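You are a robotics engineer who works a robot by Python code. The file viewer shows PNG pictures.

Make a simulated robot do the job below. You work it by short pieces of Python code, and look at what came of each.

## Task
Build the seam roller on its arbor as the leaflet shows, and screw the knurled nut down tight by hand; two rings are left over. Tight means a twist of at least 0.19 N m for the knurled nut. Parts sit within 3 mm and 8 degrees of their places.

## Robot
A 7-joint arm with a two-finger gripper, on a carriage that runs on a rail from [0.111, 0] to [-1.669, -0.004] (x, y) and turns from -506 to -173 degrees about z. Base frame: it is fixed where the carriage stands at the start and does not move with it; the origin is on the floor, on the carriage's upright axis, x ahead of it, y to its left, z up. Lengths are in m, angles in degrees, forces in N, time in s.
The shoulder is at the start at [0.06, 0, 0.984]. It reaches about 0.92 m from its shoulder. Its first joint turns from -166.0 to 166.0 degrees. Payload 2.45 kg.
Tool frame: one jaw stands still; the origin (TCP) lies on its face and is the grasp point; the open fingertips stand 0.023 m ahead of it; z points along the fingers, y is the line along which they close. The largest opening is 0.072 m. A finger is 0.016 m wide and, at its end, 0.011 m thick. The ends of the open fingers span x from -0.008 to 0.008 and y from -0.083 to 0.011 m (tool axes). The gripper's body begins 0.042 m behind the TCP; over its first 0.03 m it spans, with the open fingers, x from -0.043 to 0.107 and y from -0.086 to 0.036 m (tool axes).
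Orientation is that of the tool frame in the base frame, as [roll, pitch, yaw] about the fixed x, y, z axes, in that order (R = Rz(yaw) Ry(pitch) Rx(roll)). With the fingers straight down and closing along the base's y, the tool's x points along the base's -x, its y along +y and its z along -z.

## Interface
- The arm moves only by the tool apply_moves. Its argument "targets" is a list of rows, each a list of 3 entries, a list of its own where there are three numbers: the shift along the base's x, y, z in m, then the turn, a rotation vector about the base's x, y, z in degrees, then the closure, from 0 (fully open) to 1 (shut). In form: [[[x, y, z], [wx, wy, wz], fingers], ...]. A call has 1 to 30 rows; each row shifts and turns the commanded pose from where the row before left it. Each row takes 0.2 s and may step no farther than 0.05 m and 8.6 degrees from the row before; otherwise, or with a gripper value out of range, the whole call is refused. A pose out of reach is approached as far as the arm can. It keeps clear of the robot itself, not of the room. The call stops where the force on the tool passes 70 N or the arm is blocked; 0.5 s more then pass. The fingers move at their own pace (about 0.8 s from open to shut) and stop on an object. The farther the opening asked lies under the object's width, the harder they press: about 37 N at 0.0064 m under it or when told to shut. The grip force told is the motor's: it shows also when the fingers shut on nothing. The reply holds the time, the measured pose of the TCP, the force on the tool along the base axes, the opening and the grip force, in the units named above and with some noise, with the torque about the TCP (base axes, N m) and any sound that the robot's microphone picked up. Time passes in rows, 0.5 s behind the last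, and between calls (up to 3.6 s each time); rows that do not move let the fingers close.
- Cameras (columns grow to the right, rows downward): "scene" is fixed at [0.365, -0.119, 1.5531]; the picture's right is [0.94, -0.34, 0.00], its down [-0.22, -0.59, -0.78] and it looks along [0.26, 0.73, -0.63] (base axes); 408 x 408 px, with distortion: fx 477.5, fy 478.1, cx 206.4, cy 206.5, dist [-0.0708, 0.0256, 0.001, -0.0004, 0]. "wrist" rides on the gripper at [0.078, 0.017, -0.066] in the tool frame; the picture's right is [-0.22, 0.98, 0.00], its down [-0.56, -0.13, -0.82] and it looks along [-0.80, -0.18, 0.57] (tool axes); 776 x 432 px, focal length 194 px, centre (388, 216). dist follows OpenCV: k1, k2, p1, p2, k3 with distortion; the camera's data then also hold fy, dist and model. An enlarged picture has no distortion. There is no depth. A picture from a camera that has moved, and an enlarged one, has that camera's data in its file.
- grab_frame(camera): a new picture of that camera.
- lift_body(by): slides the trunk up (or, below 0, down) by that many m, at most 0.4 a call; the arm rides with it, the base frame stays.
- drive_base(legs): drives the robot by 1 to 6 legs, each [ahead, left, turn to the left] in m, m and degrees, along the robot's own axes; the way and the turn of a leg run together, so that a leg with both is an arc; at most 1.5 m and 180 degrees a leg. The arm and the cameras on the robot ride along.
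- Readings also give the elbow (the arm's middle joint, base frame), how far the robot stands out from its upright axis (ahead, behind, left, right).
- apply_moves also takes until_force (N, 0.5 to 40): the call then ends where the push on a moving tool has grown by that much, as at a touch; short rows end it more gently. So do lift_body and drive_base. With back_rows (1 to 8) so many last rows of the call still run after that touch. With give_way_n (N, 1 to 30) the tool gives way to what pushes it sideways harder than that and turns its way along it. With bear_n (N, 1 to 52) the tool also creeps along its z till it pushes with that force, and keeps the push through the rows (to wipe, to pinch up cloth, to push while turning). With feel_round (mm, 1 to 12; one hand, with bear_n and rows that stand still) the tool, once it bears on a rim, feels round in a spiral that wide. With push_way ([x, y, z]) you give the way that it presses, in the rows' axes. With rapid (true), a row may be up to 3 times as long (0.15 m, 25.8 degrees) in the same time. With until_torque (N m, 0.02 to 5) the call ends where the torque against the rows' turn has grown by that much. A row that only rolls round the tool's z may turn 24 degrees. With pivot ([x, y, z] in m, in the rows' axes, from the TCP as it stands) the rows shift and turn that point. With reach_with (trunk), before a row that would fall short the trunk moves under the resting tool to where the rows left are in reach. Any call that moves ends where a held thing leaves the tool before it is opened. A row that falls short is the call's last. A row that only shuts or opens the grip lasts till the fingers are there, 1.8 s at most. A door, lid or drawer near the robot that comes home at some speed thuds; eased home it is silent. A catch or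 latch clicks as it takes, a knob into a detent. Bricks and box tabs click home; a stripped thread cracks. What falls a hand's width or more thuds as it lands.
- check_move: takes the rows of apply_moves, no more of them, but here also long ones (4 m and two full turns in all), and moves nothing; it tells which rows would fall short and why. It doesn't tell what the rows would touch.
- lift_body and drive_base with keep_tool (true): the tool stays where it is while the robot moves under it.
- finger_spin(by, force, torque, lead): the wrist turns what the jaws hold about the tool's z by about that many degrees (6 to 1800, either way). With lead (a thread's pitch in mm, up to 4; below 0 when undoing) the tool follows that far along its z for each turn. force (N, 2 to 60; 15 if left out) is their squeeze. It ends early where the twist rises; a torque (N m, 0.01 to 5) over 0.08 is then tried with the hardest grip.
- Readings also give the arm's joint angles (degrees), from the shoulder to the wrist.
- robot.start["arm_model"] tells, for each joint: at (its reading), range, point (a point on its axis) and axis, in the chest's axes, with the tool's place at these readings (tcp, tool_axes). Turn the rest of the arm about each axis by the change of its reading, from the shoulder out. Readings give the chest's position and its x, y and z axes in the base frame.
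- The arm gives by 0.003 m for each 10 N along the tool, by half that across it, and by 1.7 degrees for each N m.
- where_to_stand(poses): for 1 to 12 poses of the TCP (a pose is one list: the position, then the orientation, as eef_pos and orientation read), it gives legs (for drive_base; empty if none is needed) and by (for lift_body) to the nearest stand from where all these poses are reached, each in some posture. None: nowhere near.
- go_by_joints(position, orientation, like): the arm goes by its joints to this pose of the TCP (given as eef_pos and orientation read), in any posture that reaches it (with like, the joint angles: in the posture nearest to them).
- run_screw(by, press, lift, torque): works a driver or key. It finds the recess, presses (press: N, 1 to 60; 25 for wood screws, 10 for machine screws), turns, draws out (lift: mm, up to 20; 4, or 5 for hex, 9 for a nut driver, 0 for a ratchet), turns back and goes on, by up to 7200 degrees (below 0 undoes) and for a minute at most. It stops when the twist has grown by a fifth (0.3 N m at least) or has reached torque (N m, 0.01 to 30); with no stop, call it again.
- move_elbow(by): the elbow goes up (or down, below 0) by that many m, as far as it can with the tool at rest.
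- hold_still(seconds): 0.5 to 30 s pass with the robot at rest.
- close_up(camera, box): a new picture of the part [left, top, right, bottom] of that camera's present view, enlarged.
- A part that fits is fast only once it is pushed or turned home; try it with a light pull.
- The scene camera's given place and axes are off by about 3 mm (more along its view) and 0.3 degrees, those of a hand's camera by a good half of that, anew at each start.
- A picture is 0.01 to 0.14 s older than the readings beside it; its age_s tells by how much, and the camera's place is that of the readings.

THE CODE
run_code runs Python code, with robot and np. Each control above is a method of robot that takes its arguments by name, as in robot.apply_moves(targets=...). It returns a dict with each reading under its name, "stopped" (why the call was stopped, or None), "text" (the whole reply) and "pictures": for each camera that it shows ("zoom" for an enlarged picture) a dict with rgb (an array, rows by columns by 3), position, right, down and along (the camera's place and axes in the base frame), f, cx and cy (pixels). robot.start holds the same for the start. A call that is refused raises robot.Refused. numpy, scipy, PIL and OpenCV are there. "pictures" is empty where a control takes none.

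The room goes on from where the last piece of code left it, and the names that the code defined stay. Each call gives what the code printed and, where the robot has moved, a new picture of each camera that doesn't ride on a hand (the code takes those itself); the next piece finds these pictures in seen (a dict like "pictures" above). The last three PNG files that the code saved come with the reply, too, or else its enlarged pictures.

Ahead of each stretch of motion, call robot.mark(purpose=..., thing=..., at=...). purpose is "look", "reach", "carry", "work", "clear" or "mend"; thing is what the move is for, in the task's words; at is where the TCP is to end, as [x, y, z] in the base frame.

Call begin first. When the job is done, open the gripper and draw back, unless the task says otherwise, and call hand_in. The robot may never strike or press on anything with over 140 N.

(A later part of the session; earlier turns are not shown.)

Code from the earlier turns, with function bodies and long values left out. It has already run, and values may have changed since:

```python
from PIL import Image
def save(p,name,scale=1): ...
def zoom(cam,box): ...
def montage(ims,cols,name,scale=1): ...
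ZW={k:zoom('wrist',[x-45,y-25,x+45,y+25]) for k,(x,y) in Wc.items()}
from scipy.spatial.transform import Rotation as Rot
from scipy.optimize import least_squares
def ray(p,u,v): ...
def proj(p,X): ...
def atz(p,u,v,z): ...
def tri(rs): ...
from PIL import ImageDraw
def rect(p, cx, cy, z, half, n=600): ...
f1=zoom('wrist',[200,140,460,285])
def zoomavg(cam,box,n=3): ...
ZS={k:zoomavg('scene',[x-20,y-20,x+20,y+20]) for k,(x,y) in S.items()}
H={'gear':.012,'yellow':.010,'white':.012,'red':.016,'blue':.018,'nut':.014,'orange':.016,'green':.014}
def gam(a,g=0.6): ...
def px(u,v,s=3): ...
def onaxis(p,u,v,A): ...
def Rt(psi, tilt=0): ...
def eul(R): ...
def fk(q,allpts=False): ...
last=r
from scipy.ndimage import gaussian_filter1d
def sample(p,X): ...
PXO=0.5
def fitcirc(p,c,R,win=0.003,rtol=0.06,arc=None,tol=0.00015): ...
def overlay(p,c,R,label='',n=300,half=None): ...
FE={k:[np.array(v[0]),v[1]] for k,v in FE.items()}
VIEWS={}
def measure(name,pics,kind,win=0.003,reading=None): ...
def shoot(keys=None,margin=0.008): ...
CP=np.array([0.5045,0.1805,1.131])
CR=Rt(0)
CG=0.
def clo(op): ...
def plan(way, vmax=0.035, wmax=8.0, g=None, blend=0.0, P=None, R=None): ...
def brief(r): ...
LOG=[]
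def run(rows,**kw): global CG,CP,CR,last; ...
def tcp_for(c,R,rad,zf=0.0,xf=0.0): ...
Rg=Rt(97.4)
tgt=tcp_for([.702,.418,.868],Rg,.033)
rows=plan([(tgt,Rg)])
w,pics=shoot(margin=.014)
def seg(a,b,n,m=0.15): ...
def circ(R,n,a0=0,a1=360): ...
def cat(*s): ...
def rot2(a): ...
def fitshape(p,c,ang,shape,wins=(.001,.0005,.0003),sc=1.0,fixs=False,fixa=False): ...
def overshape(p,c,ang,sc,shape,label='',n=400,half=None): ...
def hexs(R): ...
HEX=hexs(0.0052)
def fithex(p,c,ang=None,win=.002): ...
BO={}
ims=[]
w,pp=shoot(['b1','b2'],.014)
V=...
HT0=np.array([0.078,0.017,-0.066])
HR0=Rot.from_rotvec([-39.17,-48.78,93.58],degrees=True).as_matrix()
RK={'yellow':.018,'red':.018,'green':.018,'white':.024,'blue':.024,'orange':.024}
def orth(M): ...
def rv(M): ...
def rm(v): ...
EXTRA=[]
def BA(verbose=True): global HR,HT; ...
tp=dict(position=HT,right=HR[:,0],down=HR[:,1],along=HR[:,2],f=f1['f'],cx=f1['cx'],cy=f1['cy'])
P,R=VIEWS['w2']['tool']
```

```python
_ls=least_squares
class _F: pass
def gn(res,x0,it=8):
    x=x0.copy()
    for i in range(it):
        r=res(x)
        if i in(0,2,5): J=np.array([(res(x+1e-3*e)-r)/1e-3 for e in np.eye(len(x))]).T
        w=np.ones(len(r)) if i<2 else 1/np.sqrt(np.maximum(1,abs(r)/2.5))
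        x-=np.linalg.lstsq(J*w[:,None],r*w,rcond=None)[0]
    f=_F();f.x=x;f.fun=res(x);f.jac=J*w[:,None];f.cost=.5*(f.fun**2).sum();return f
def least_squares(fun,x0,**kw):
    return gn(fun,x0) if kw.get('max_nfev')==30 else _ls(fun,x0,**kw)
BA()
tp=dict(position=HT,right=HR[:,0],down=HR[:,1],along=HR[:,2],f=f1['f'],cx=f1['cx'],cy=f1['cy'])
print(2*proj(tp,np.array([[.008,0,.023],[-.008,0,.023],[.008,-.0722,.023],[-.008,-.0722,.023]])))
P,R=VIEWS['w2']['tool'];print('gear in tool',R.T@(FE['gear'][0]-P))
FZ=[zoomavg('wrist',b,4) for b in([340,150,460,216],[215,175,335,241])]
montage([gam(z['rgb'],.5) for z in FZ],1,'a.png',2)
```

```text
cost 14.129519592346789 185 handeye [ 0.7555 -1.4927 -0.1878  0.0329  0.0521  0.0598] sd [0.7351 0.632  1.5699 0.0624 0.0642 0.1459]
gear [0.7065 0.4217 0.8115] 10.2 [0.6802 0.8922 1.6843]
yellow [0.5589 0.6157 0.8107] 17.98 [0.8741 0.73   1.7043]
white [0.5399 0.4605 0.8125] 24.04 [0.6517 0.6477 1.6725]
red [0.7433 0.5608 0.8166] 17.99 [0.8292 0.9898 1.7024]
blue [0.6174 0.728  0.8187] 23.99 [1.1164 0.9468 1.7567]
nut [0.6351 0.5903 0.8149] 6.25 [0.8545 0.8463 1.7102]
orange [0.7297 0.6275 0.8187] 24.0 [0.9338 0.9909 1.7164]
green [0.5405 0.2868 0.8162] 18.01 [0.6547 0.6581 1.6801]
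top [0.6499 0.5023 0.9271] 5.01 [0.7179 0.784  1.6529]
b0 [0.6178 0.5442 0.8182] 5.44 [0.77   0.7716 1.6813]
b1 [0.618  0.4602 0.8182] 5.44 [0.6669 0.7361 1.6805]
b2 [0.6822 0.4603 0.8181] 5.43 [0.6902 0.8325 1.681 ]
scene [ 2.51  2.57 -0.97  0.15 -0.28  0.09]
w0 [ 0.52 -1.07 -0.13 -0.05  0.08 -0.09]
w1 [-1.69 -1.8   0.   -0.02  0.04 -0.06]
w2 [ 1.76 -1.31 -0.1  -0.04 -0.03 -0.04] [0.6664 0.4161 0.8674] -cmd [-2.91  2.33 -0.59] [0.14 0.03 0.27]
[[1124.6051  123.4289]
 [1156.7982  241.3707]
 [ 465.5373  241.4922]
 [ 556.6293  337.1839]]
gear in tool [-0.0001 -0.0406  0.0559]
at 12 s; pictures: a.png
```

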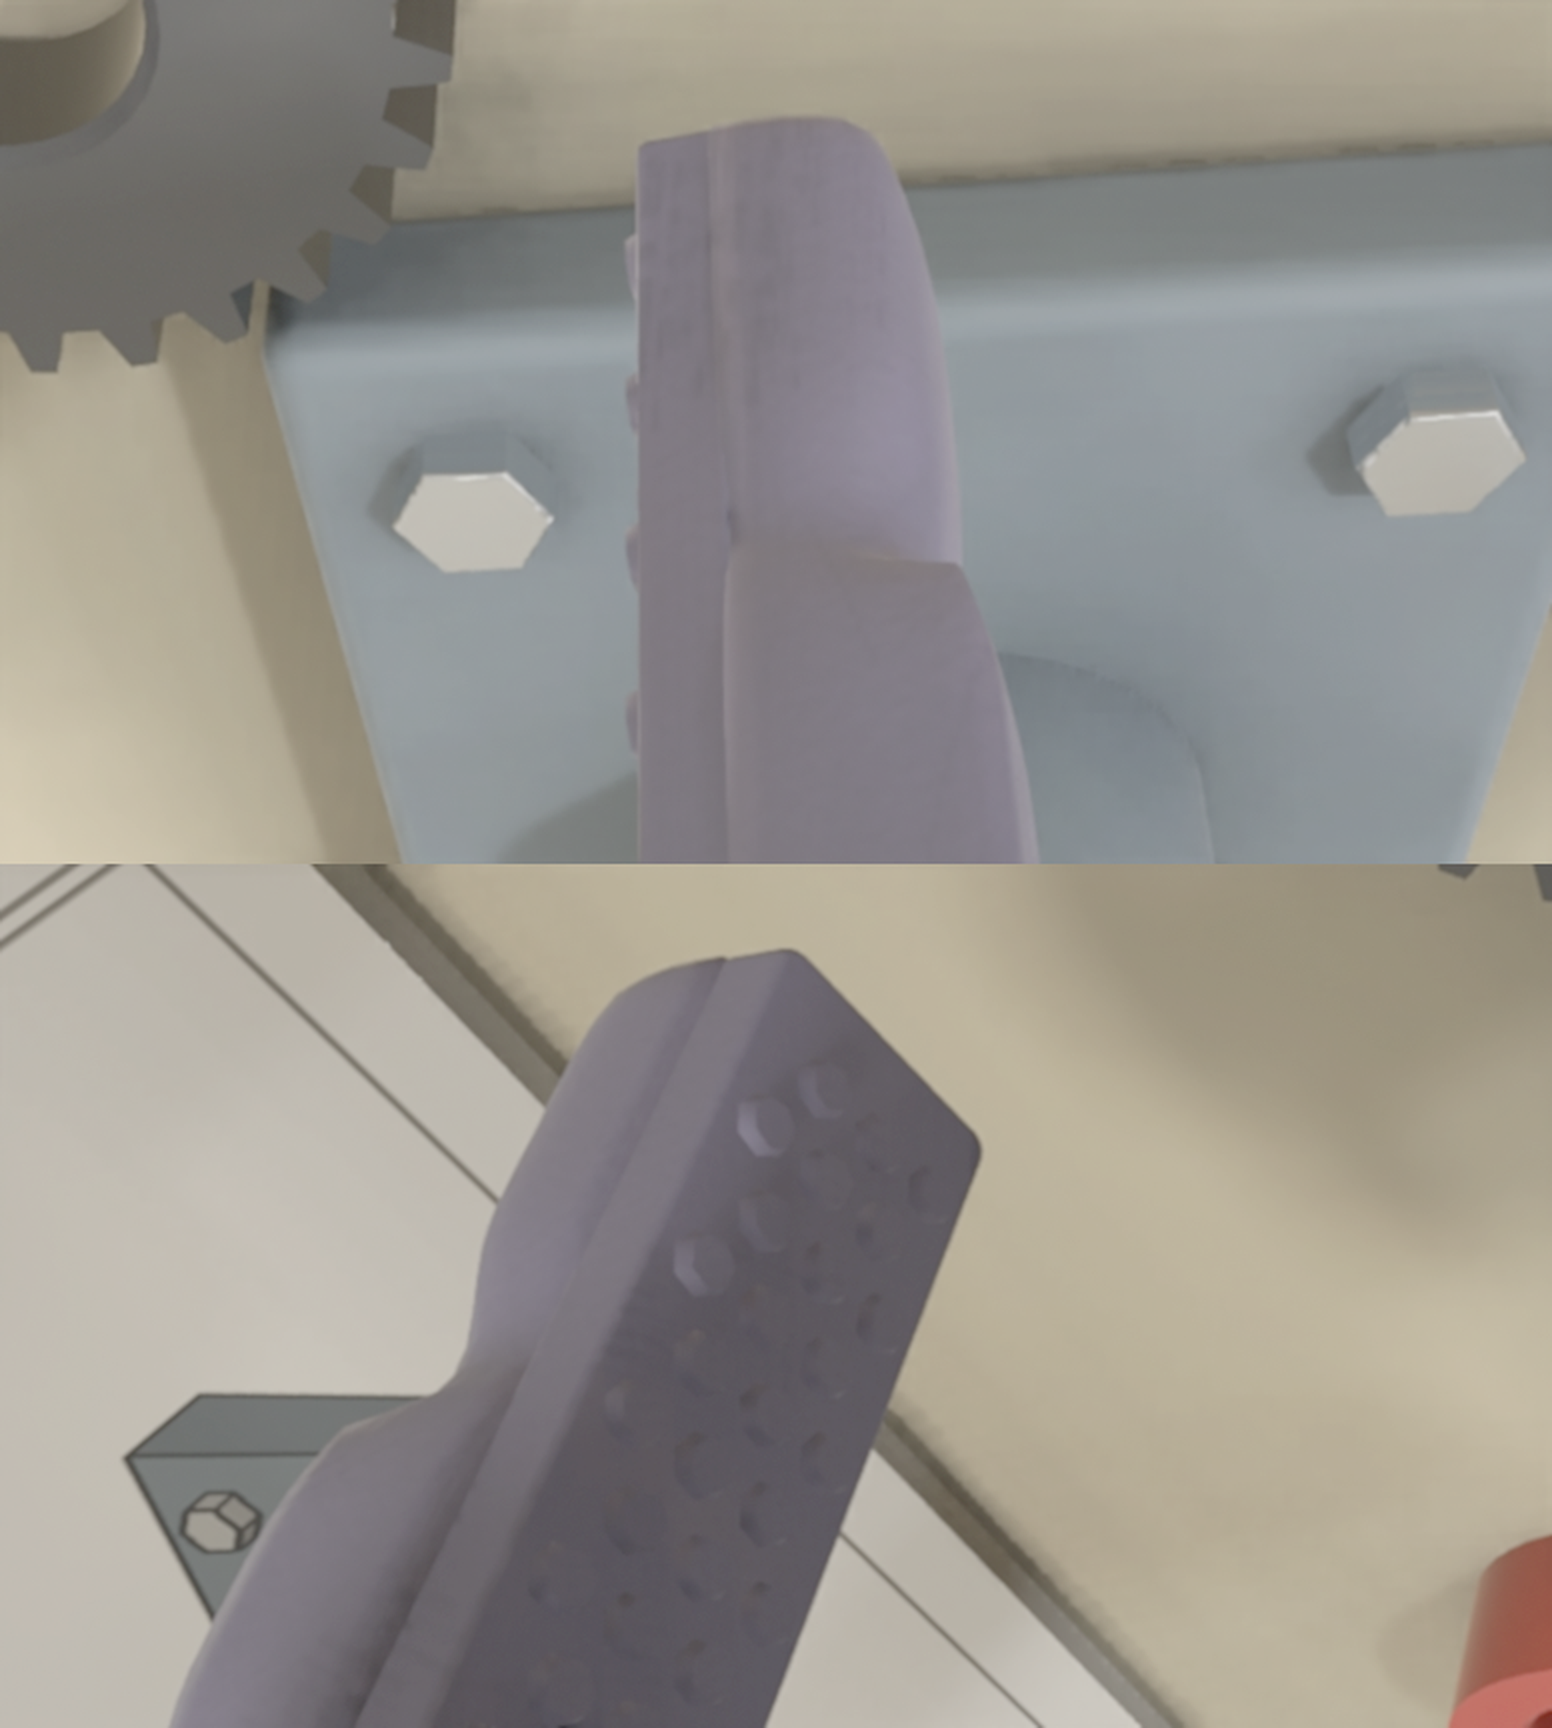

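```python
print(last['text'])
def camray(p,u,v): d=np.array([(u-p['cx'])/p['f'],(v-p['cy'])/p['f'],1]);return d/np.linalg.norm(d)
FO=[(camray(FZ[0],639/2,146/2),[.008,.0005,.023]),(camray(FZ[1],797/2,83/2),[.008,-.0727,.023]),(camray(FZ[1],986/2,280/2),[-.008,-.0727,.023])]
def fing(ht,hr,F):
    o=[]
    for d,X in FO:
        b=hr.T@(np.array(X)-ht);o.append((d*np.linalg.norm(b)-b)/.0005)
    return np.concatenate(o)
EXTRA[:]=[fing];BA()
def corr(p,view):
    q=dict(p);pos,Rc=VIEWS[view]['cam'] if isinstance(view,str) else view
    q.update(position=pos,right=Rc[:,0],down=Rc[:,1],along=Rc[:,2]);return q
def kw(hw=.0037,d=.0133): return cat(seg([d,-hw],[d,hw],14),seg([.0108,-hw],[d,-hw],10),seg([.0108,hw],[d,hw],10))
def ringshape(R): return cat(circ(R,90),circ(.0112,60,25,335),kw())
def gearshape(t0):
    s=[circ(.0112,60,25,335),kw()]
    for i in range(26):
        M=rot2(t0+i*360/26)
        for a,b,n in(([.028,-.0006],[.028,.0006],2),([.025,.0018],[.028,.00085],3),([.025,-.0018],[.028,-.00085],3)): s.append(seg(M@a,M@b,n,.25))
    return cat(*s)
SH={'gear':gearshape(0),'yellow':ringshape(.018),'red':ringshape(.018),'white':ringshape(.024),'blue':ringshape(.024)}
KA={'gear':-41.5,'yellow':-116.8,'white':159.1,'red':178.4,'blue':51.4}
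TOP={k:FE[k][0]+[0,0,.001*(k=='gear')] for k in list(KA)+['nut']}
ims=[]
for k in KA:
    for v in('scene','w2'):
        if VIEWS[v]['ob'][k][2]<.5: v='w0'
        p=corr(VIEWS[v]['pics'][k],v);c,a,s,q,e=fitshape(p,TOP[k],KA[k],SH[k],wins=(.0005,.0003,.0003));print(k,v,c,round(a,2),round(s,4),round(q,2));ims.append(overshape(p,c,a,s,SH[k],k+v))
montage(ims,4,'a.png')
# heights: bottom arcs
for k in('yellow','red','green'):
    p=corr(ZS[k],'scene');out=[]
    for z in np.arange(.798,.804,.00025):
        th=np.radians(np.arange(210,290,2.));X=np.stack([FE[k][0][0]+.018*np.cos(th),FE[k][0][1]+.018*np.sin(th),z+0*th],-1)[None]
        out.append(sample(p,X)[0].mean((0,1)))
    g=np.linalg.norm(np.gradient(np.array(out),axis=0),axis=1);print(k,.798+.00025*g.argmax())
```

```text
time_s: 11.8
eef_pos: [0.6663, 0.4152, 0.867]
orientation: [179.9, 0.1, -82.3]
force: [0.4, -1.1, -1.0]
moment: [0.01, 0.02, 0.0]
opening: 0.0722
finger_force: 0.2
joint angles: [19.7, 53.6, 13.8, 71.1, -31.2, 66.6, -72.0]
elbow: [0.4521, 0.2164, 1.1931]
joints allow a turn about the tool's z of: [340.0, -110.0]
trunk travel left (down, up): [-0.467, 0.123]
robot x, y, heading: [0.1113, 0.0024, 48.1]
stands out: [0.756, 1.423, 1.556, 0.24]
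chest position: [0.1078, -0.0002, 0.9849]
chest axes: [[0.6688, 0.7434, 0.0002], [-0.7434, 0.6688, 0.0], [-0.0002, -0.0001, 1.0]]
cost 15.092745470381118 194 handeye [ 0.4431 -1.4687  0.2108  0.033   0.0546  0.0005] sd [0.4219 0.4531 0.5614 0.0619 0.0632 0.1164]
gear [0.7065 0.4221 0.8111] 10.2 [0.6438 0.6515 0.8019]
yellow [0.5587 0.6159 0.8103] 17.98 [0.8057 0.6247 0.8529]
white [0.5399 0.4606 0.8121] 24.04 [0.6238 0.53   0.8005]
red [0.7432 0.5612 0.8162] 17.99 [0.7683 0.7451 0.8342]
blue [0.6171 0.7282 0.8183] 23.99 [0.9995 0.8282 0.9507]
nut [0.6349 0.5905 0.8145] 6.25 [0.7907 0.6929 0.8617]
orange [0.7294 0.6279 0.8183] 24.0 [0.8508 0.7668 0.8598]
green [0.5406 0.287  0.8158] 18.0 [0.5868 0.514  0.8161]
top [0.6498 0.5026 0.9267] 5.01 [0.6793 0.6043 0.7494]
b0 [0.6177 0.5445 0.8178] 5.44 [0.72   0.6259 0.8054]
b1 [0.6179 0.4605 0.8178] 5.44 [0.6335 0.5647 0.804 ]
b2 [0.6821 0.4606 0.8178] 5.43 [0.6521 0.6215 0.8048]
scene [ 3.08  2.62 -1.39  0.14 -0.28  0.15]
w0 [ 0.77 -1.1  -0.52 -0.05  0.08 -0.03]
w1 [-1.45 -1.73 -0.4  -0.02  0.05  0.  ]
w2 [ 1.81 -0.99 -0.49 -0.04 -0.03  0.02] [0.6665 0.4161 0.8674] -cmd [-2.79  2.33 -0.59] [0.14 0.03 0.27]
gear scene [0.7066 0.422  0.8121] -40.5 1.0015 0.85
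gear w2 [0.7065 0.4221 0.8121] -40.48 1.0014 0.66
yellow scene [0.5587 0.616  0.8103] -117.71 0.9986 0.94
yellow w2 [0.5587 0.616  0.8103] -116.32 0.9989 0.79
white scene [0.5399 0.4607 0.8121] 159.6 1.0013 0.88
white w2 [0.5399 0.4606 0.8121] 159.42 1.002 0.83
red scene [0.7433 0.5612 0.8162] 178.05 1.0002 0.86
red w2 [0.7431 0.5613 0.8162] 177.94 0.9997 0.9
blue scene [0.6171 0.7283 0.8183] 52.07 1.0006 0.89
blue w0 [0.6171 0.7283 0.8183] 52.5 0.9991 0.76
yellow 0.8005
red 0.80025
green 0.7997500000000001
at 12 s; pictures: a.png
```

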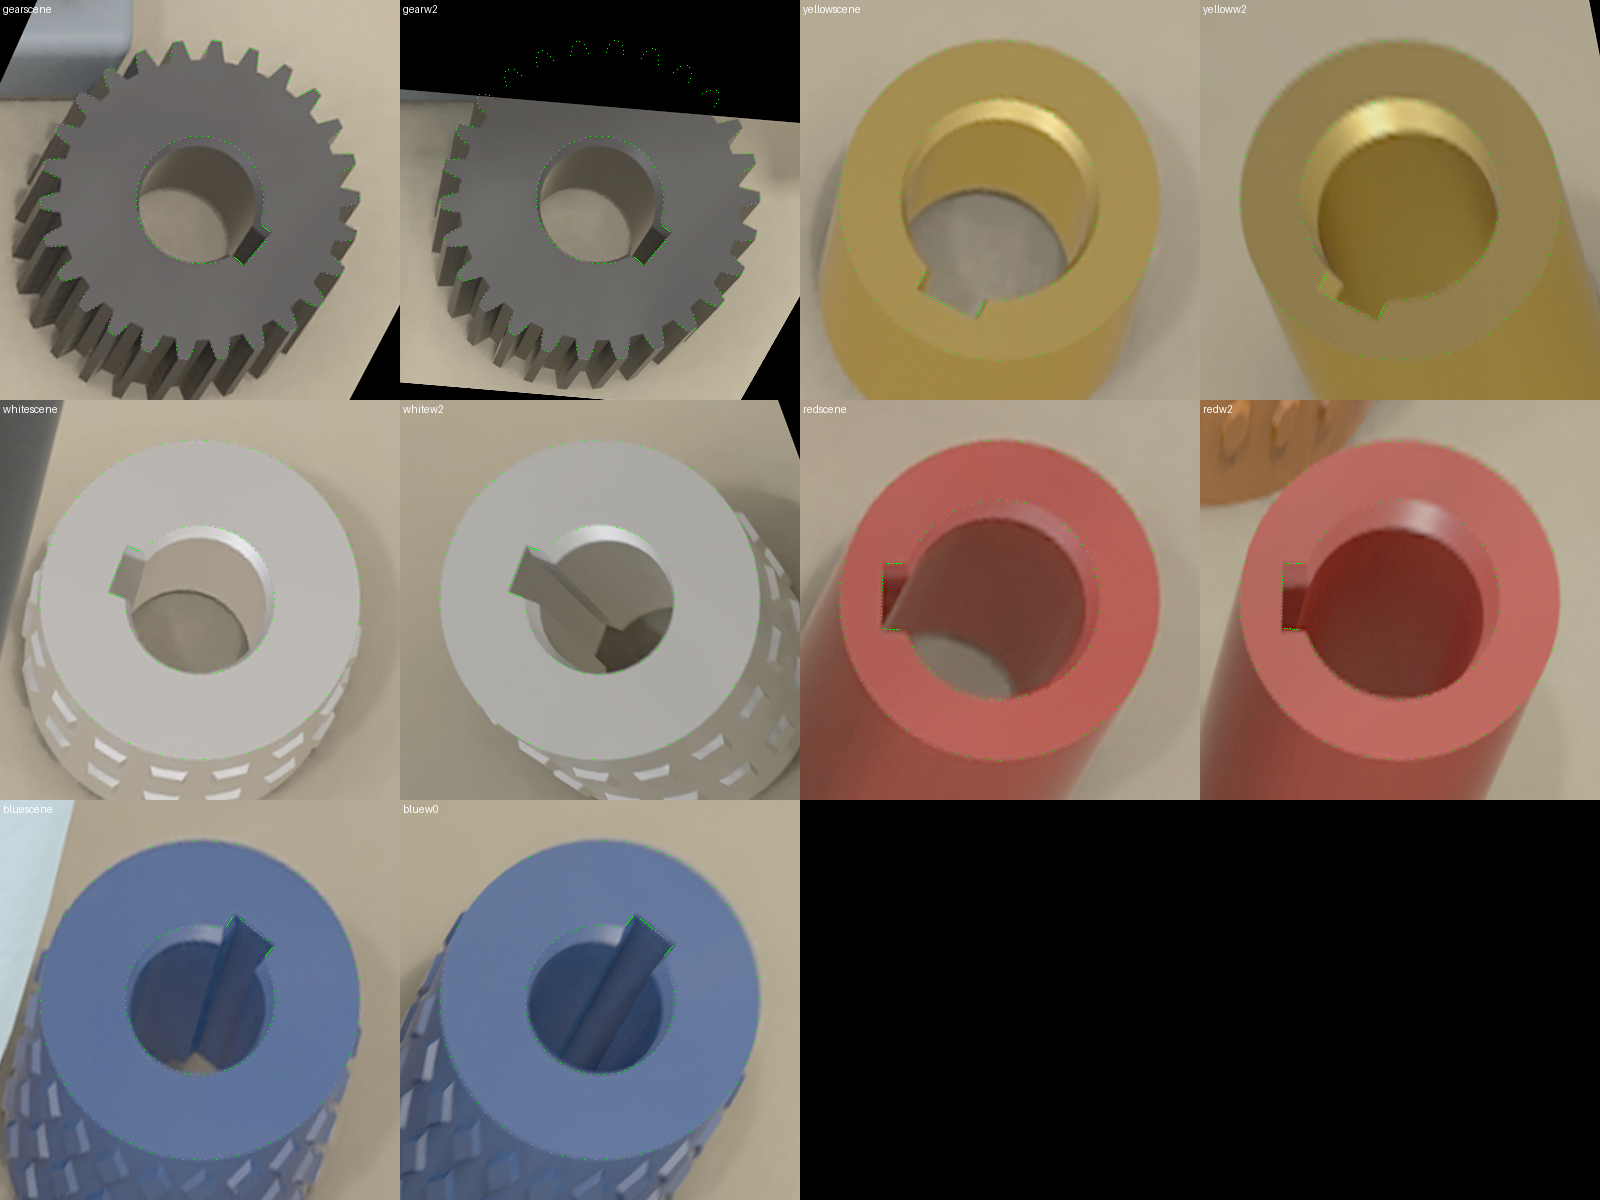

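```python
KA.update(gear=-40.5,yellow=-117.0,white=159.5,red=178.0,blue=52.2)
STATIC=set(FE)
HEX=hexs(.00544)
def toolcam(P,R): return P+R@HT,R@HR
def hidden(c,P,R):
    # behind the gripper body in the wrist picture?
    b=HR.T@(R.T@(c-P)-HT)
    if b[2]<.02: return True
    u,v=388+193.5*b[0]/b[2],216+193.5*b[1]/b[2]
    return 145<u<492 and v>283-(u-190)*.075
def locate(name,win=.005,skip=(),show='a.png'):
    P,R=CP.copy(),CR.copy()
    w=robot.grab_frame(camera='wrist')['pictures']['wrist']
    Rc0=orth(np.array([w['right'],w['down'],w['along']]).T);Rn=Rc0@HR0.T;Pn=(w['position']-Rn@HT0+last['eef_pos'])/2
    P,R=Pn,Rn;cam=toolcam(P,R)
    keys=[k for k in STATIC if k not in skip and not hidden(FE[k][0],P,R)]
    w,pics=shoot(keys,.010);obs={}
    for it in range(2):
        ims=[];obs={};cam=toolcam(P,R)
        for k,p in pics.items():
            q=corr(p,cam)
            if k[0]=='b' and k!='blue':
                c,a,s,ql,e=fithex(q,FE[k][0],0,win if it==0 else .001);Rr=.00544*s
            else: c,Rr,ql=fitcirc(q,*FE[k],win=win if it==0 else .001,rtol=.03)
            ims.append(overlay(q,c,Rr,'%s %.2f'%(k,ql),200))
            if ql>=.55: obs[k]=(cam[1].T@(c-cam[0]),Rr,ql)
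        def res(x):
            pos,Rc=toolcam(Pn+x[:3]/1e3,rm(x[3:])@Rn);r=[x[:3]/.8,x[3:]/.08]
            for k,(a,Rr,ql) in obs.items():
                b=Rc.T@(FE[k][0]-pos);la,lb=np.linalg.norm(a),np.linalg.norm(b);r+=[(a/la*lb-b)/.0001,[(Rr*lb/la-FE[k][1])/.00006]]
            return np.concatenate(r)
        f=gn(res,np.zeros(6));P,R=Pn+f.x[:3]/1e3,rm(f.x[3:])@Rn
    VIEWS[name]=dict(kind='wrist',pos=np.array(w['position']),Rc=Rc0,ob={k:(w['position']+Rc0@a,Rr,ql) for k,(a,Rr,ql) in obs.items()},pics=pics,reading=last,cmd=(CP.copy(),CR.copy()),tool=(P,R),cam=toolcam(P,R),full=w)
    print(name,list(obs),'cost %.1f'%f.cost,'vs reading',f.x.round(2),'\n  tool',P,'-cmd',((P-CP)*1e3).round(2),rv(R@CR.T).round(2))
    if show and ims: montage(ims,8,show)
    save(w,'c.png');return P,R
CP,CR=[a.copy() for a in VIEWS['w2']['tool']]
Rg=Rt(97.96);tgt=tcp_for([*TOP['gear'][:2],.839],Rg,.0292)
robot.mark(purpose='reach',thing='black gear ring',at=[tgt[0],tgt[1],.8265])
run(plan([(tgt,Rg)],vmax=.015))
P,R=locate('w3');print('gear in tool',R.T@(TOP['gear']-P))
```

```text
{'time_s': 13.0, 'stopped': None, 'eef_pos': [0.6789, 0.4145, 0.8387], 'orientation': [-180.0, 0.2, -82.5], 'force': [0.1, 0.9, 0.5], 'moment': [0.01, -0.03, -0.04], 'opening': 0.0722, 'finger_force': 0.1, 'joint angles': [19.9, 57.3, 13.4, 68.5, -31.2, 65.2, -72.1]}
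  !! joints allow a turn about the tool's z of: [340.0, -110.0]
  cmd [0.6776 0.418  0.839 ] [180.     0.   -82.04] diff mm [ 1.3171 -3.5074 -0.3   ] chest [0.1079, 0.0, 0.9849]
w3 ['gear', 'b2', 'red', 'b1', 'white'] cost 25.3 vs reading [-0.28  1.23  0.15  0.03 -0.1   0.04] 
  tool [0.679  0.4161 0.8395] -cmd [ 1.44 -1.91  0.46] [ 0.13 -0.03 -0.51]
gear in tool [-0.0023 -0.028   0.0274]
at 13 s; pictures: scene, a.png, c.png
```

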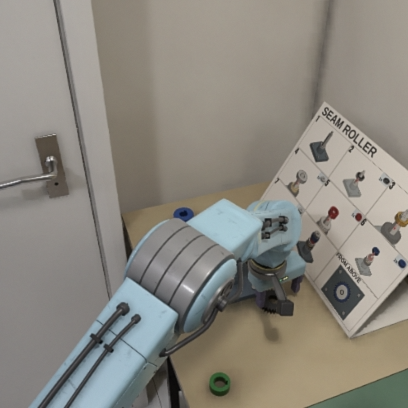

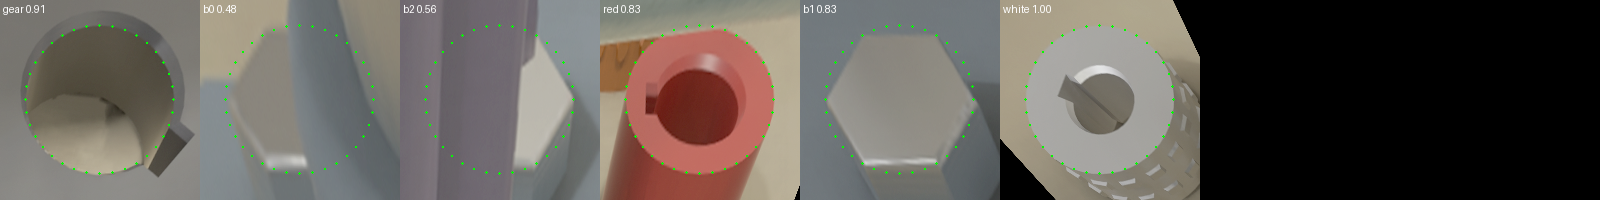

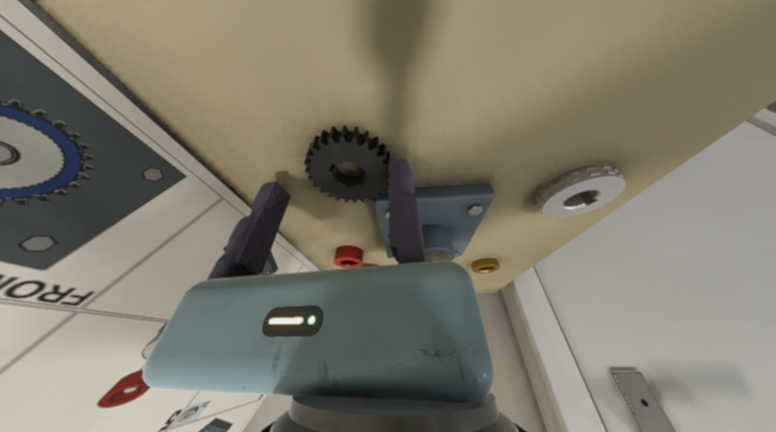

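```python
CP,CR=P.copy(),R.copy()
tgt=tcp_for([*TOP['gear'][:2],.8262],Rg,.029)
run(plan([(tgt+[0,0,.010],Rg),(tgt,Rg)],vmax=.006,g=clo(.064)),until_force=8)
P,R=locate('w4',show=None);print('gear in tool',R.T@(TOP['gear']-P))
def inhand(k,cT,RT,show='b.png',wins=(.0015,.0008,.0004,.0003)):
    # cT: ring top centre in tool; RT: ring axes in tool (z up, x keyway). Fit in ring frame.
    pos=RT.T@(HT-cT);Rc=RT.T@HR;Rr=abs(SH[k][0]).max()+.005
    w=dict(position=pos,right=Rc[:,0],down=Rc[:,1],along=Rc[:,2],f=193.5,cx=388,cy=216)
    th=np.linspace(0,6.28,24);uv=proj(w,Rr*np.stack([np.cos(th),np.sin(th),0*th],-1));lo,hi=uv.min(0),uv.max(0)
    p=corr(zoomavg('wrist',[float(x) for x in(*lo,*hi)],3),(pos,Rc))
    c,a,s,q,e=max([fitshape(p,np.zeros(3),a0,SH[k],wins=wins) for a0 in(0,-4,4)],key=lambda r:r[3])
    if show: montage([overshape(p,c,a,s,SH[k],k,432),gam(p['rgb'],.7)],2,show)
    c3=pos+(c-pos)/s
    print('inhand',k,'shift mm',(c3*1e3).round(2),'ang %.2f q %.2f'%(a,q),'->',cT+RT@c3)
    return cT+RT@c3,RT@rm([0,0,a])
if not last['stopped'] and abs(P[2]-.8262)<.0015:
    run([[[0,0,0],[0,0,0],clo(.048)]])
    cT,RT=inhand('gear',R.T@(TOP['gear']-P)*[1,0,1]+[0,-.028,0],R.T@rm([0,0,KA['gear']]))
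```

```text
{'time_s': 14.4, 'stopped': None, 'eef_pos': [0.6773, 0.4168, 0.827], 'orientation': [179.7, -0.3, -82.0], 'force': [-0.6, -0.3, 0.1], 'moment': [-0.02, -0.02, 0.01], 'opening': 0.064, 'finger_force': 0.0, 'joint angles': [19.4, 58.5, 13.2, 68.0, -31.4, 64.8, -72.0]}
  !! joints allow a turn about the tool's z of: [340.0, -110.0]
  cmd [0.6778 0.418  0.8262] [180.     0.   -82.04] diff mm [-0.481  -1.2351  0.8   ] chest [0.108, 0.0, 0.9849]
w4 ['gear', 'b2', 'b1', 'white'] cost 10.5 vs reading [ 0.24  0.98 -0.26 -0.01  0.03  0.05] 
  tool [0.678  0.4186 0.8269] -cmd [0.25 0.54 0.74] [-0.36  0.16 -0.03]
gear in tool [ 0.0004 -0.0287  0.0147]
{'time_s': 15.5, 'stopped': None, 'eef_pos': [0.6769, 0.4175, 0.8272], 'orientation': [179.8, -0.3, -82.0], 'force': [0.6, -0.1, -0.4], 'moment': [0.01, -0.02, -0.02], 'opening': 0.055, 'finger_force': 36.4, 'joint angles': [19.3, 58.5, 13.2, 68.2, -31.4, 64.7, -71.9]}
  !! mean force: [0.2, 0.0, 0.32]
  !! joints allow a turn about the tool's z of: [340.0, -110.0]
  cmd [0.6778 0.418  0.8262] [180.     0.   -82.04] diff mm [-0.881  -0.5351  1.    ] chest [0.1079, -0.0001, 0.9849]
inhand gear shift mm [ 0.07 -0.26 -0.11] ang -0.70 q 0.86 -> [ 0.0006 -0.0279  0.0148]
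at 16 s; pictures: scene, c.png, b.png
```

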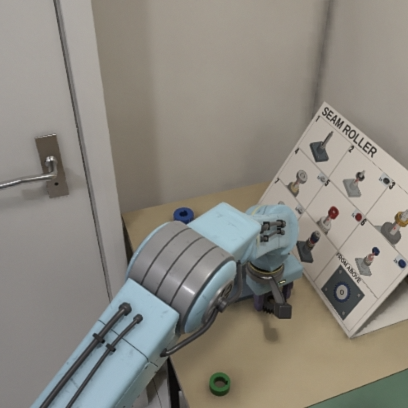

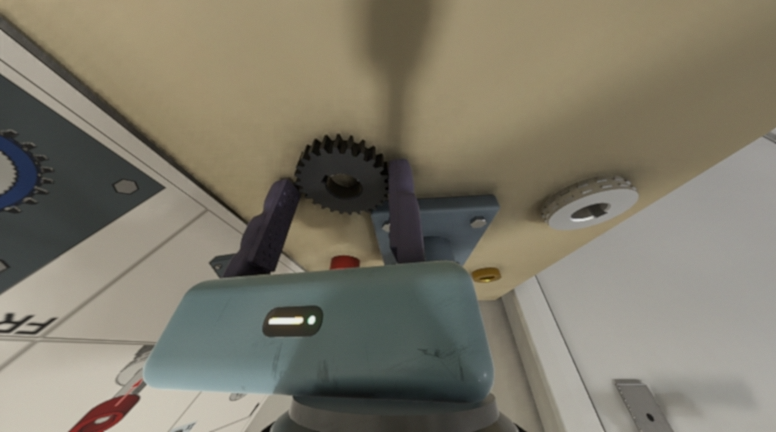

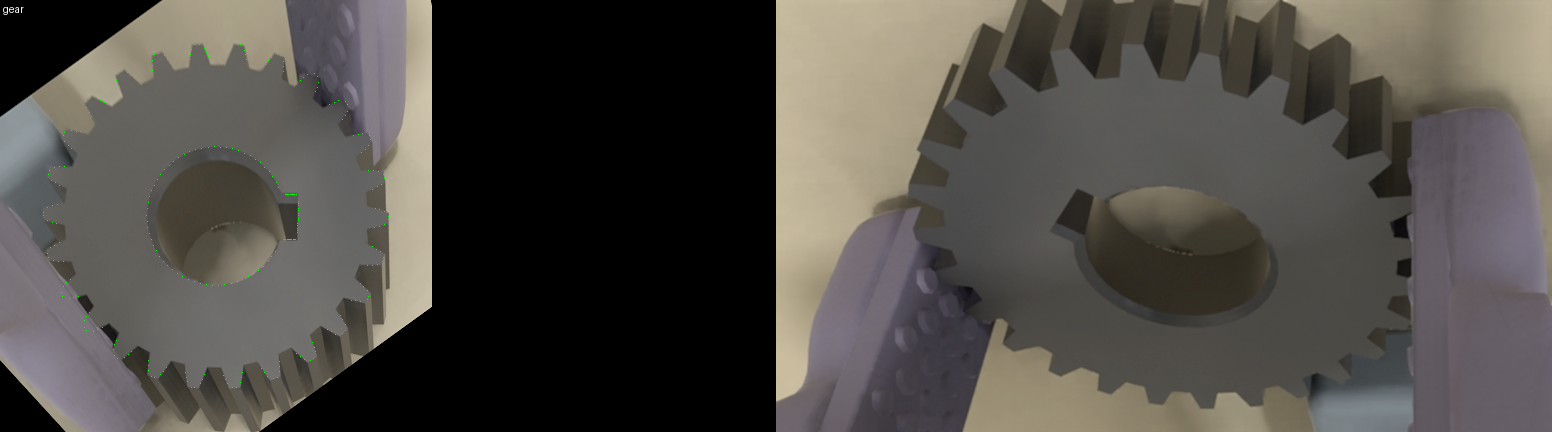

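```python
STATIC.discard('gear')
AX=FE['top'][0].copy()
def drawarbor(p,ka=180,s=3,hw=.003,d=.0125):
    im=Image.fromarray(gam(p['rgb'],.6));im=im.resize((im.width*s,im.height*s),Image.BICUBIC);dr=ImageDraw.Draw(im)
    def pt(X,col):
        for u,v in proj(p,X)*s: dr.ellipse([u-1.2,v-1.2,u+.2,v+.2],fill=col)
    for R_,z in((.005,0),(.0085,-.015),(.01,-.0165),(.018,-.0825),(.01,-.0825)):
        Q=circ(R_,40)[0];pt(AX+np.c_[Q,z+0*Q[:,0]],(0,255,0))
    for z in(-.0195,-.0825):
        Q=cat(seg([d,-hw],[d,hw],8,0),seg([.0095,-hw],[d,-hw],5,0),seg([.0095,hw],[d,hw],5,0))[0]@rot2(ka).T;pt(AX+np.c_[Q,z+0*Q[:,0]],(255,0,0))
    return np.array(im)
Image.fromarray(drawarbor(corr(ZS['top'],'scene'))).save('a.png')
Image.fromarray(drawarbor(corr(ZW['top'],'w0'))[:,400:1800]).save('b.png')
Image.fromarray(drawarbor(corr(VIEWS['w1']['pics']['top'],'w1'),s=2)).save('c.png')
```

```text
at 16 s; pictures: a.png, b.png, c.png
```

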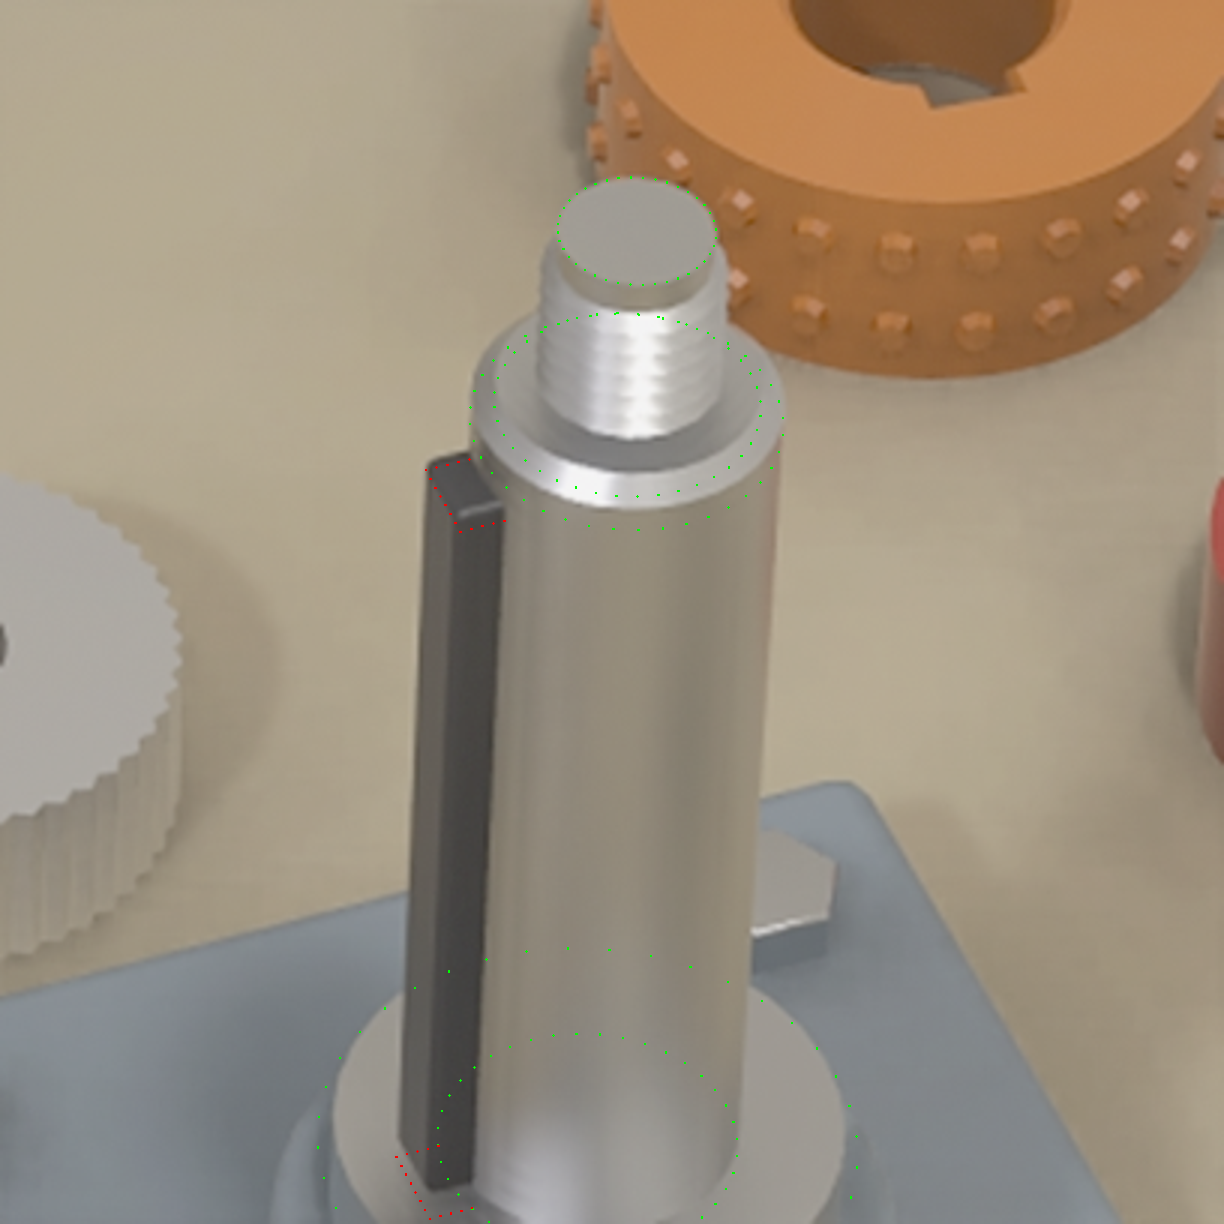

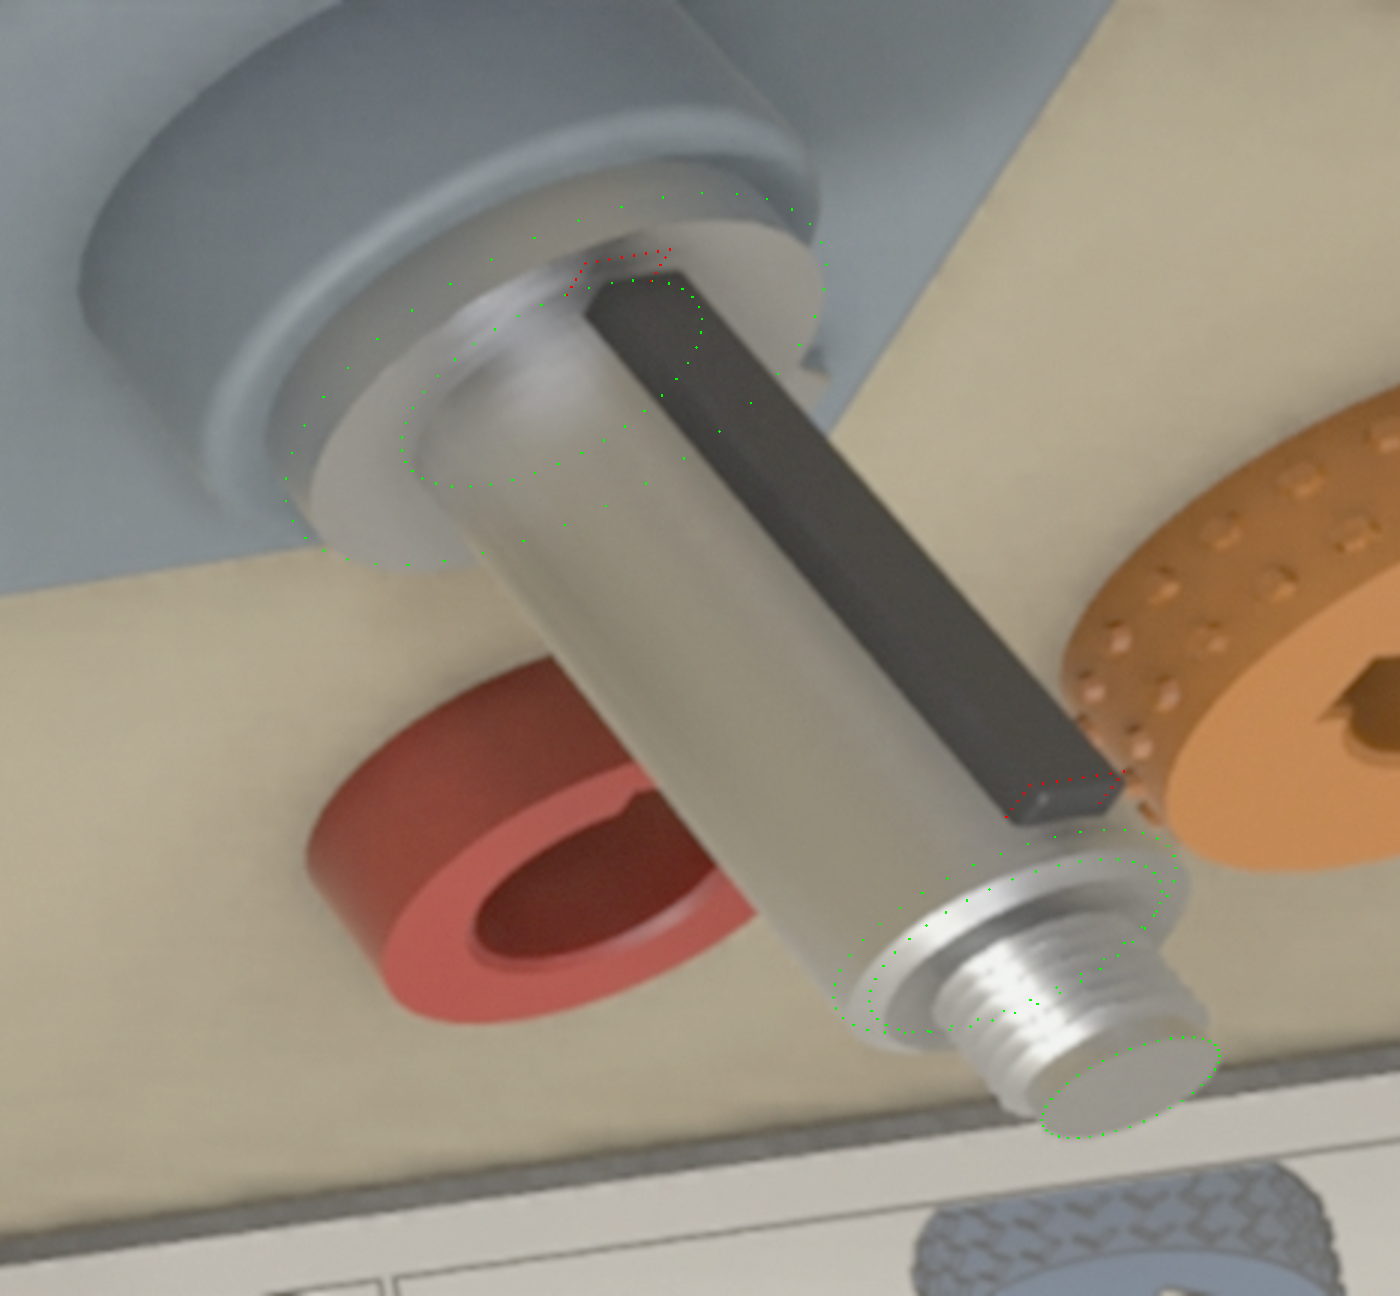

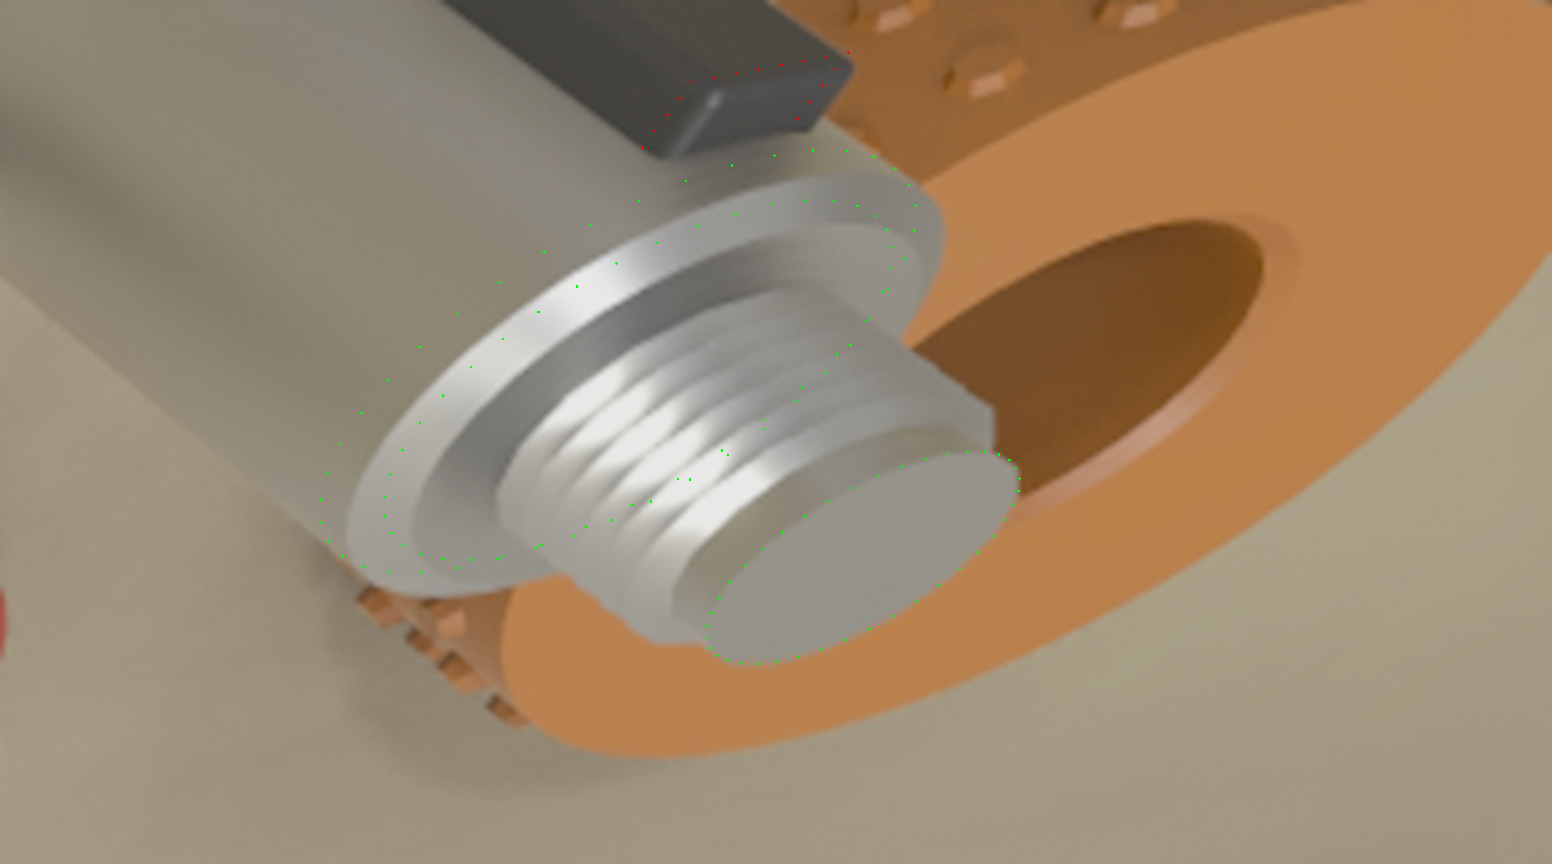

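```python
RAD={'gear':.028,'yellow':.018,'white':.024,'red':.018,'blue':.024,'nut':.019}
def shoulder(z,h=48.03): return np.array([.1079+.06*np.cos(np.radians(h)),.06*np.sin(np.radians(h)),z])
def grasp_pose(k,psi,tilt,gap=0,clear=.003,c=None):
    R=Rt(psi,tilt);c=TOP[k] if c is None else c;t=np.radians(abs(tilt))
    # contact point at mid height, on the pad's centre line
    hz=H[k]/2+.001;zf=.023-(hz-clear-.008*np.sin(t))/np.cos(t)
    return tcp_for([c[0],c[1],c[2]-H[k]+hz],R,RAD[k]+gap,zf),R
for k in('blue','red'):
  for tilt in (-50,-45,-40,-35,-30,-25,-20,20,25,30,35):
    best=[]
    for psi in range(-180,180,2):
        P_,R_=grasp_pose(k,psi,tilt);P2,R2=grasp_pose(k,psi+180-KA[k],tilt,c=[AX[0],AX[1],.933+H[k]])
        d1=np.linalg.norm(P_-R_[:,2]*.1816-shoulder(1.045));d2=np.linalg.norm(P2-R2[:,2]*.1816-shoulder(1.045))
        best.append((round(max(d1,d2),4),psi,round(d1,4),round(d2,4)))
    print(k,tilt,np.array(min(best)))
```

```text
blue -50 [   0.7247 -174.        0.7247    0.7246]
blue -45 [   0.727 -172.       0.726    0.727]
blue -40 [   0.7293 -170.        0.7293    0.7287]
blue -35 [   0.7331 -166.        0.7323    0.7331]
blue -30 [   0.7384 -162.        0.7384    0.7354]
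blue -25 [   0.7447 -150.        0.7443    0.7447]
blue -20 [   0.758 -144.       0.758    0.742]
blue 20 [ 0.758  74.      0.758   0.7415]
blue 25 [ 0.7448 60.      0.7448  0.743 ]
blue 30 [ 0.7375 46.      0.7375  0.7372]
blue 35 [ 0.734  36.      0.734   0.7305]
red -50 [   0.6387 -146.        0.6387    0.5222]
red -45 [   0.6491 -146.        0.6491    0.5355]
red -40 [   0.6609 -148.        0.6609    0.5499]
red -35 [   0.6739 -148.        0.6739    0.5652]
red -30 [   0.688  -150.        0.688     0.5811]
red -25 [   0.703  -152.        0.703     0.5976]
red -20 [   0.7185 -154.        0.7185    0.6143]
red 20 [ 0.7185 54.      0.7185  0.6143]
red 25 [ 0.703  52.      0.703   0.5976]
red 30 [ 0.688  50.      0.688   0.5811]
red 35 [ 0.6739 50.      0.6739  0.5652]
at 16 s; pictures: none, as the robot has not moved
```

```python
def ringpose(k,xy,zb,ang=180):
    # tool pose that puts the held ring level, bottom at zb, keyway at ang
    R=rm([0,0,ang])@RT.T;return np.array([xy[0],xy[1],zb+H[k]])-R@cT,R
def lift(by,**kw):
    global CP,last
    r=robot.lift_body(by=by,**kw);last=r
    if not kw.get('keep_tool'): CP=CP+[0,0,by]
    brief(r);return r
def ringstate(k,P,R):
    Rw=R@RT;b=P+R@cT-Rw[:,2]*H[k]
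    print('ring bottom off axis mm',((b-AX)[:2]*1e3).round(2),'z %.4f'%b[2],'keyway %.2f'%(np.degrees(np.arctan2(Rw[1,0],Rw[0,0]))%360),'tilt',np.degrees(Rw[:2,2]).round(2));return b
end=ringpose('gear',AX,.932)
robot.mark(purpose='carry',thing='black gear ring',at=list(end[0]))
lift(0.06)
g0=TOP['gear'][:2]
way=[ringpose('gear',g0,.915,-41-45),ringpose('gear',g0+.35*(AX[:2]-g0),.942,-41-80),ringpose('gear',AX,.942,-41-130),end]
rows=plan(way,vmax=.02,blend=.6);print(len(rows),robot.check_move(targets=rows)['text'])
run(rows+[[[0,0,0],[0,0,0],CG]]*2)
cT,RT=inhand('gear',cT,RT)
P,R=locate('w5',skip=['top']);ringstate('gear',P,R)
```

```text
{'time_s': 17.1, 'stopped': 'the held thing left the tool; the commanded pose is now the measured one', 'eef_pos': [0.6779, 0.4164, 0.8857], 'orientation': [179.8, -0.2, -81.9], 'force': [-0.5, -0.3, 0.1], 'moment': [0.02, 0.03, -0.01], 'opening': 0.048, 'finger_force': 0.1, 'joint angles': [19.8, 58.5, 13.8, 68.2, -32.1, 64.7, -71.6]}
  !! stopped: the held thing left the tool; the commanded pose is now the measured one
  cmd [0.6778 0.418  0.8862] [180.     0.   -82.04] diff mm [ 0.119  -1.6351 -0.5   ] chest [0.1079, 0.0006, 1.0445]
20 every row is in reach
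{'time_s': 21.5, 'stopped': None, 'eef_pos': [0.6688, 0.5216, 0.9601], 'orientation': [179.8, -0.5, 139.0], 'force': [-0.6, -0.9, 0.0], 'moment': [-0.01, 0.01, -0.02], 'opening': 0.048, 'finger_force': 0.0, 'joint angles': [0.5, 65.2, -16.9, 39.7, -10.8, 91.1, 50.4]}
  !! mean force: [-0.41, 0.04, 0.18]
  !! joints allow a turn about the tool's z of: [140.0, -240.0]
  cmd [0.6685 0.5232 0.9589] [179.7917  -0.3338 139.1365] diff mm [ 0.2546 -1.5544  1.1778] chest [0.108, 0.0006, 1.0445]
inhand gear shift mm [-0.75 -0.18 -0.43] ang 0.41 q 0.22 -> [ 0.0002 -0.0272  0.0153]
w5 ['orange', 'green', 'b0', 'b2', 'red', 'b1', 'white'] cost 55.4 vs reading [ 0.55  1.96 -0.37  0.07  0.02 -0.03] 
  tool [0.6694 0.5235 0.9602] -cmd [0.87 0.32 1.25] [ 0.12  0.08 -0.24]
ring bottom off axis mm [1.5  0.63] z 0.9328 keyway 180.17 tilt [ 0.08 -0.12]
at 22 s; pictures: scene, b.png, a.png, c.png
```

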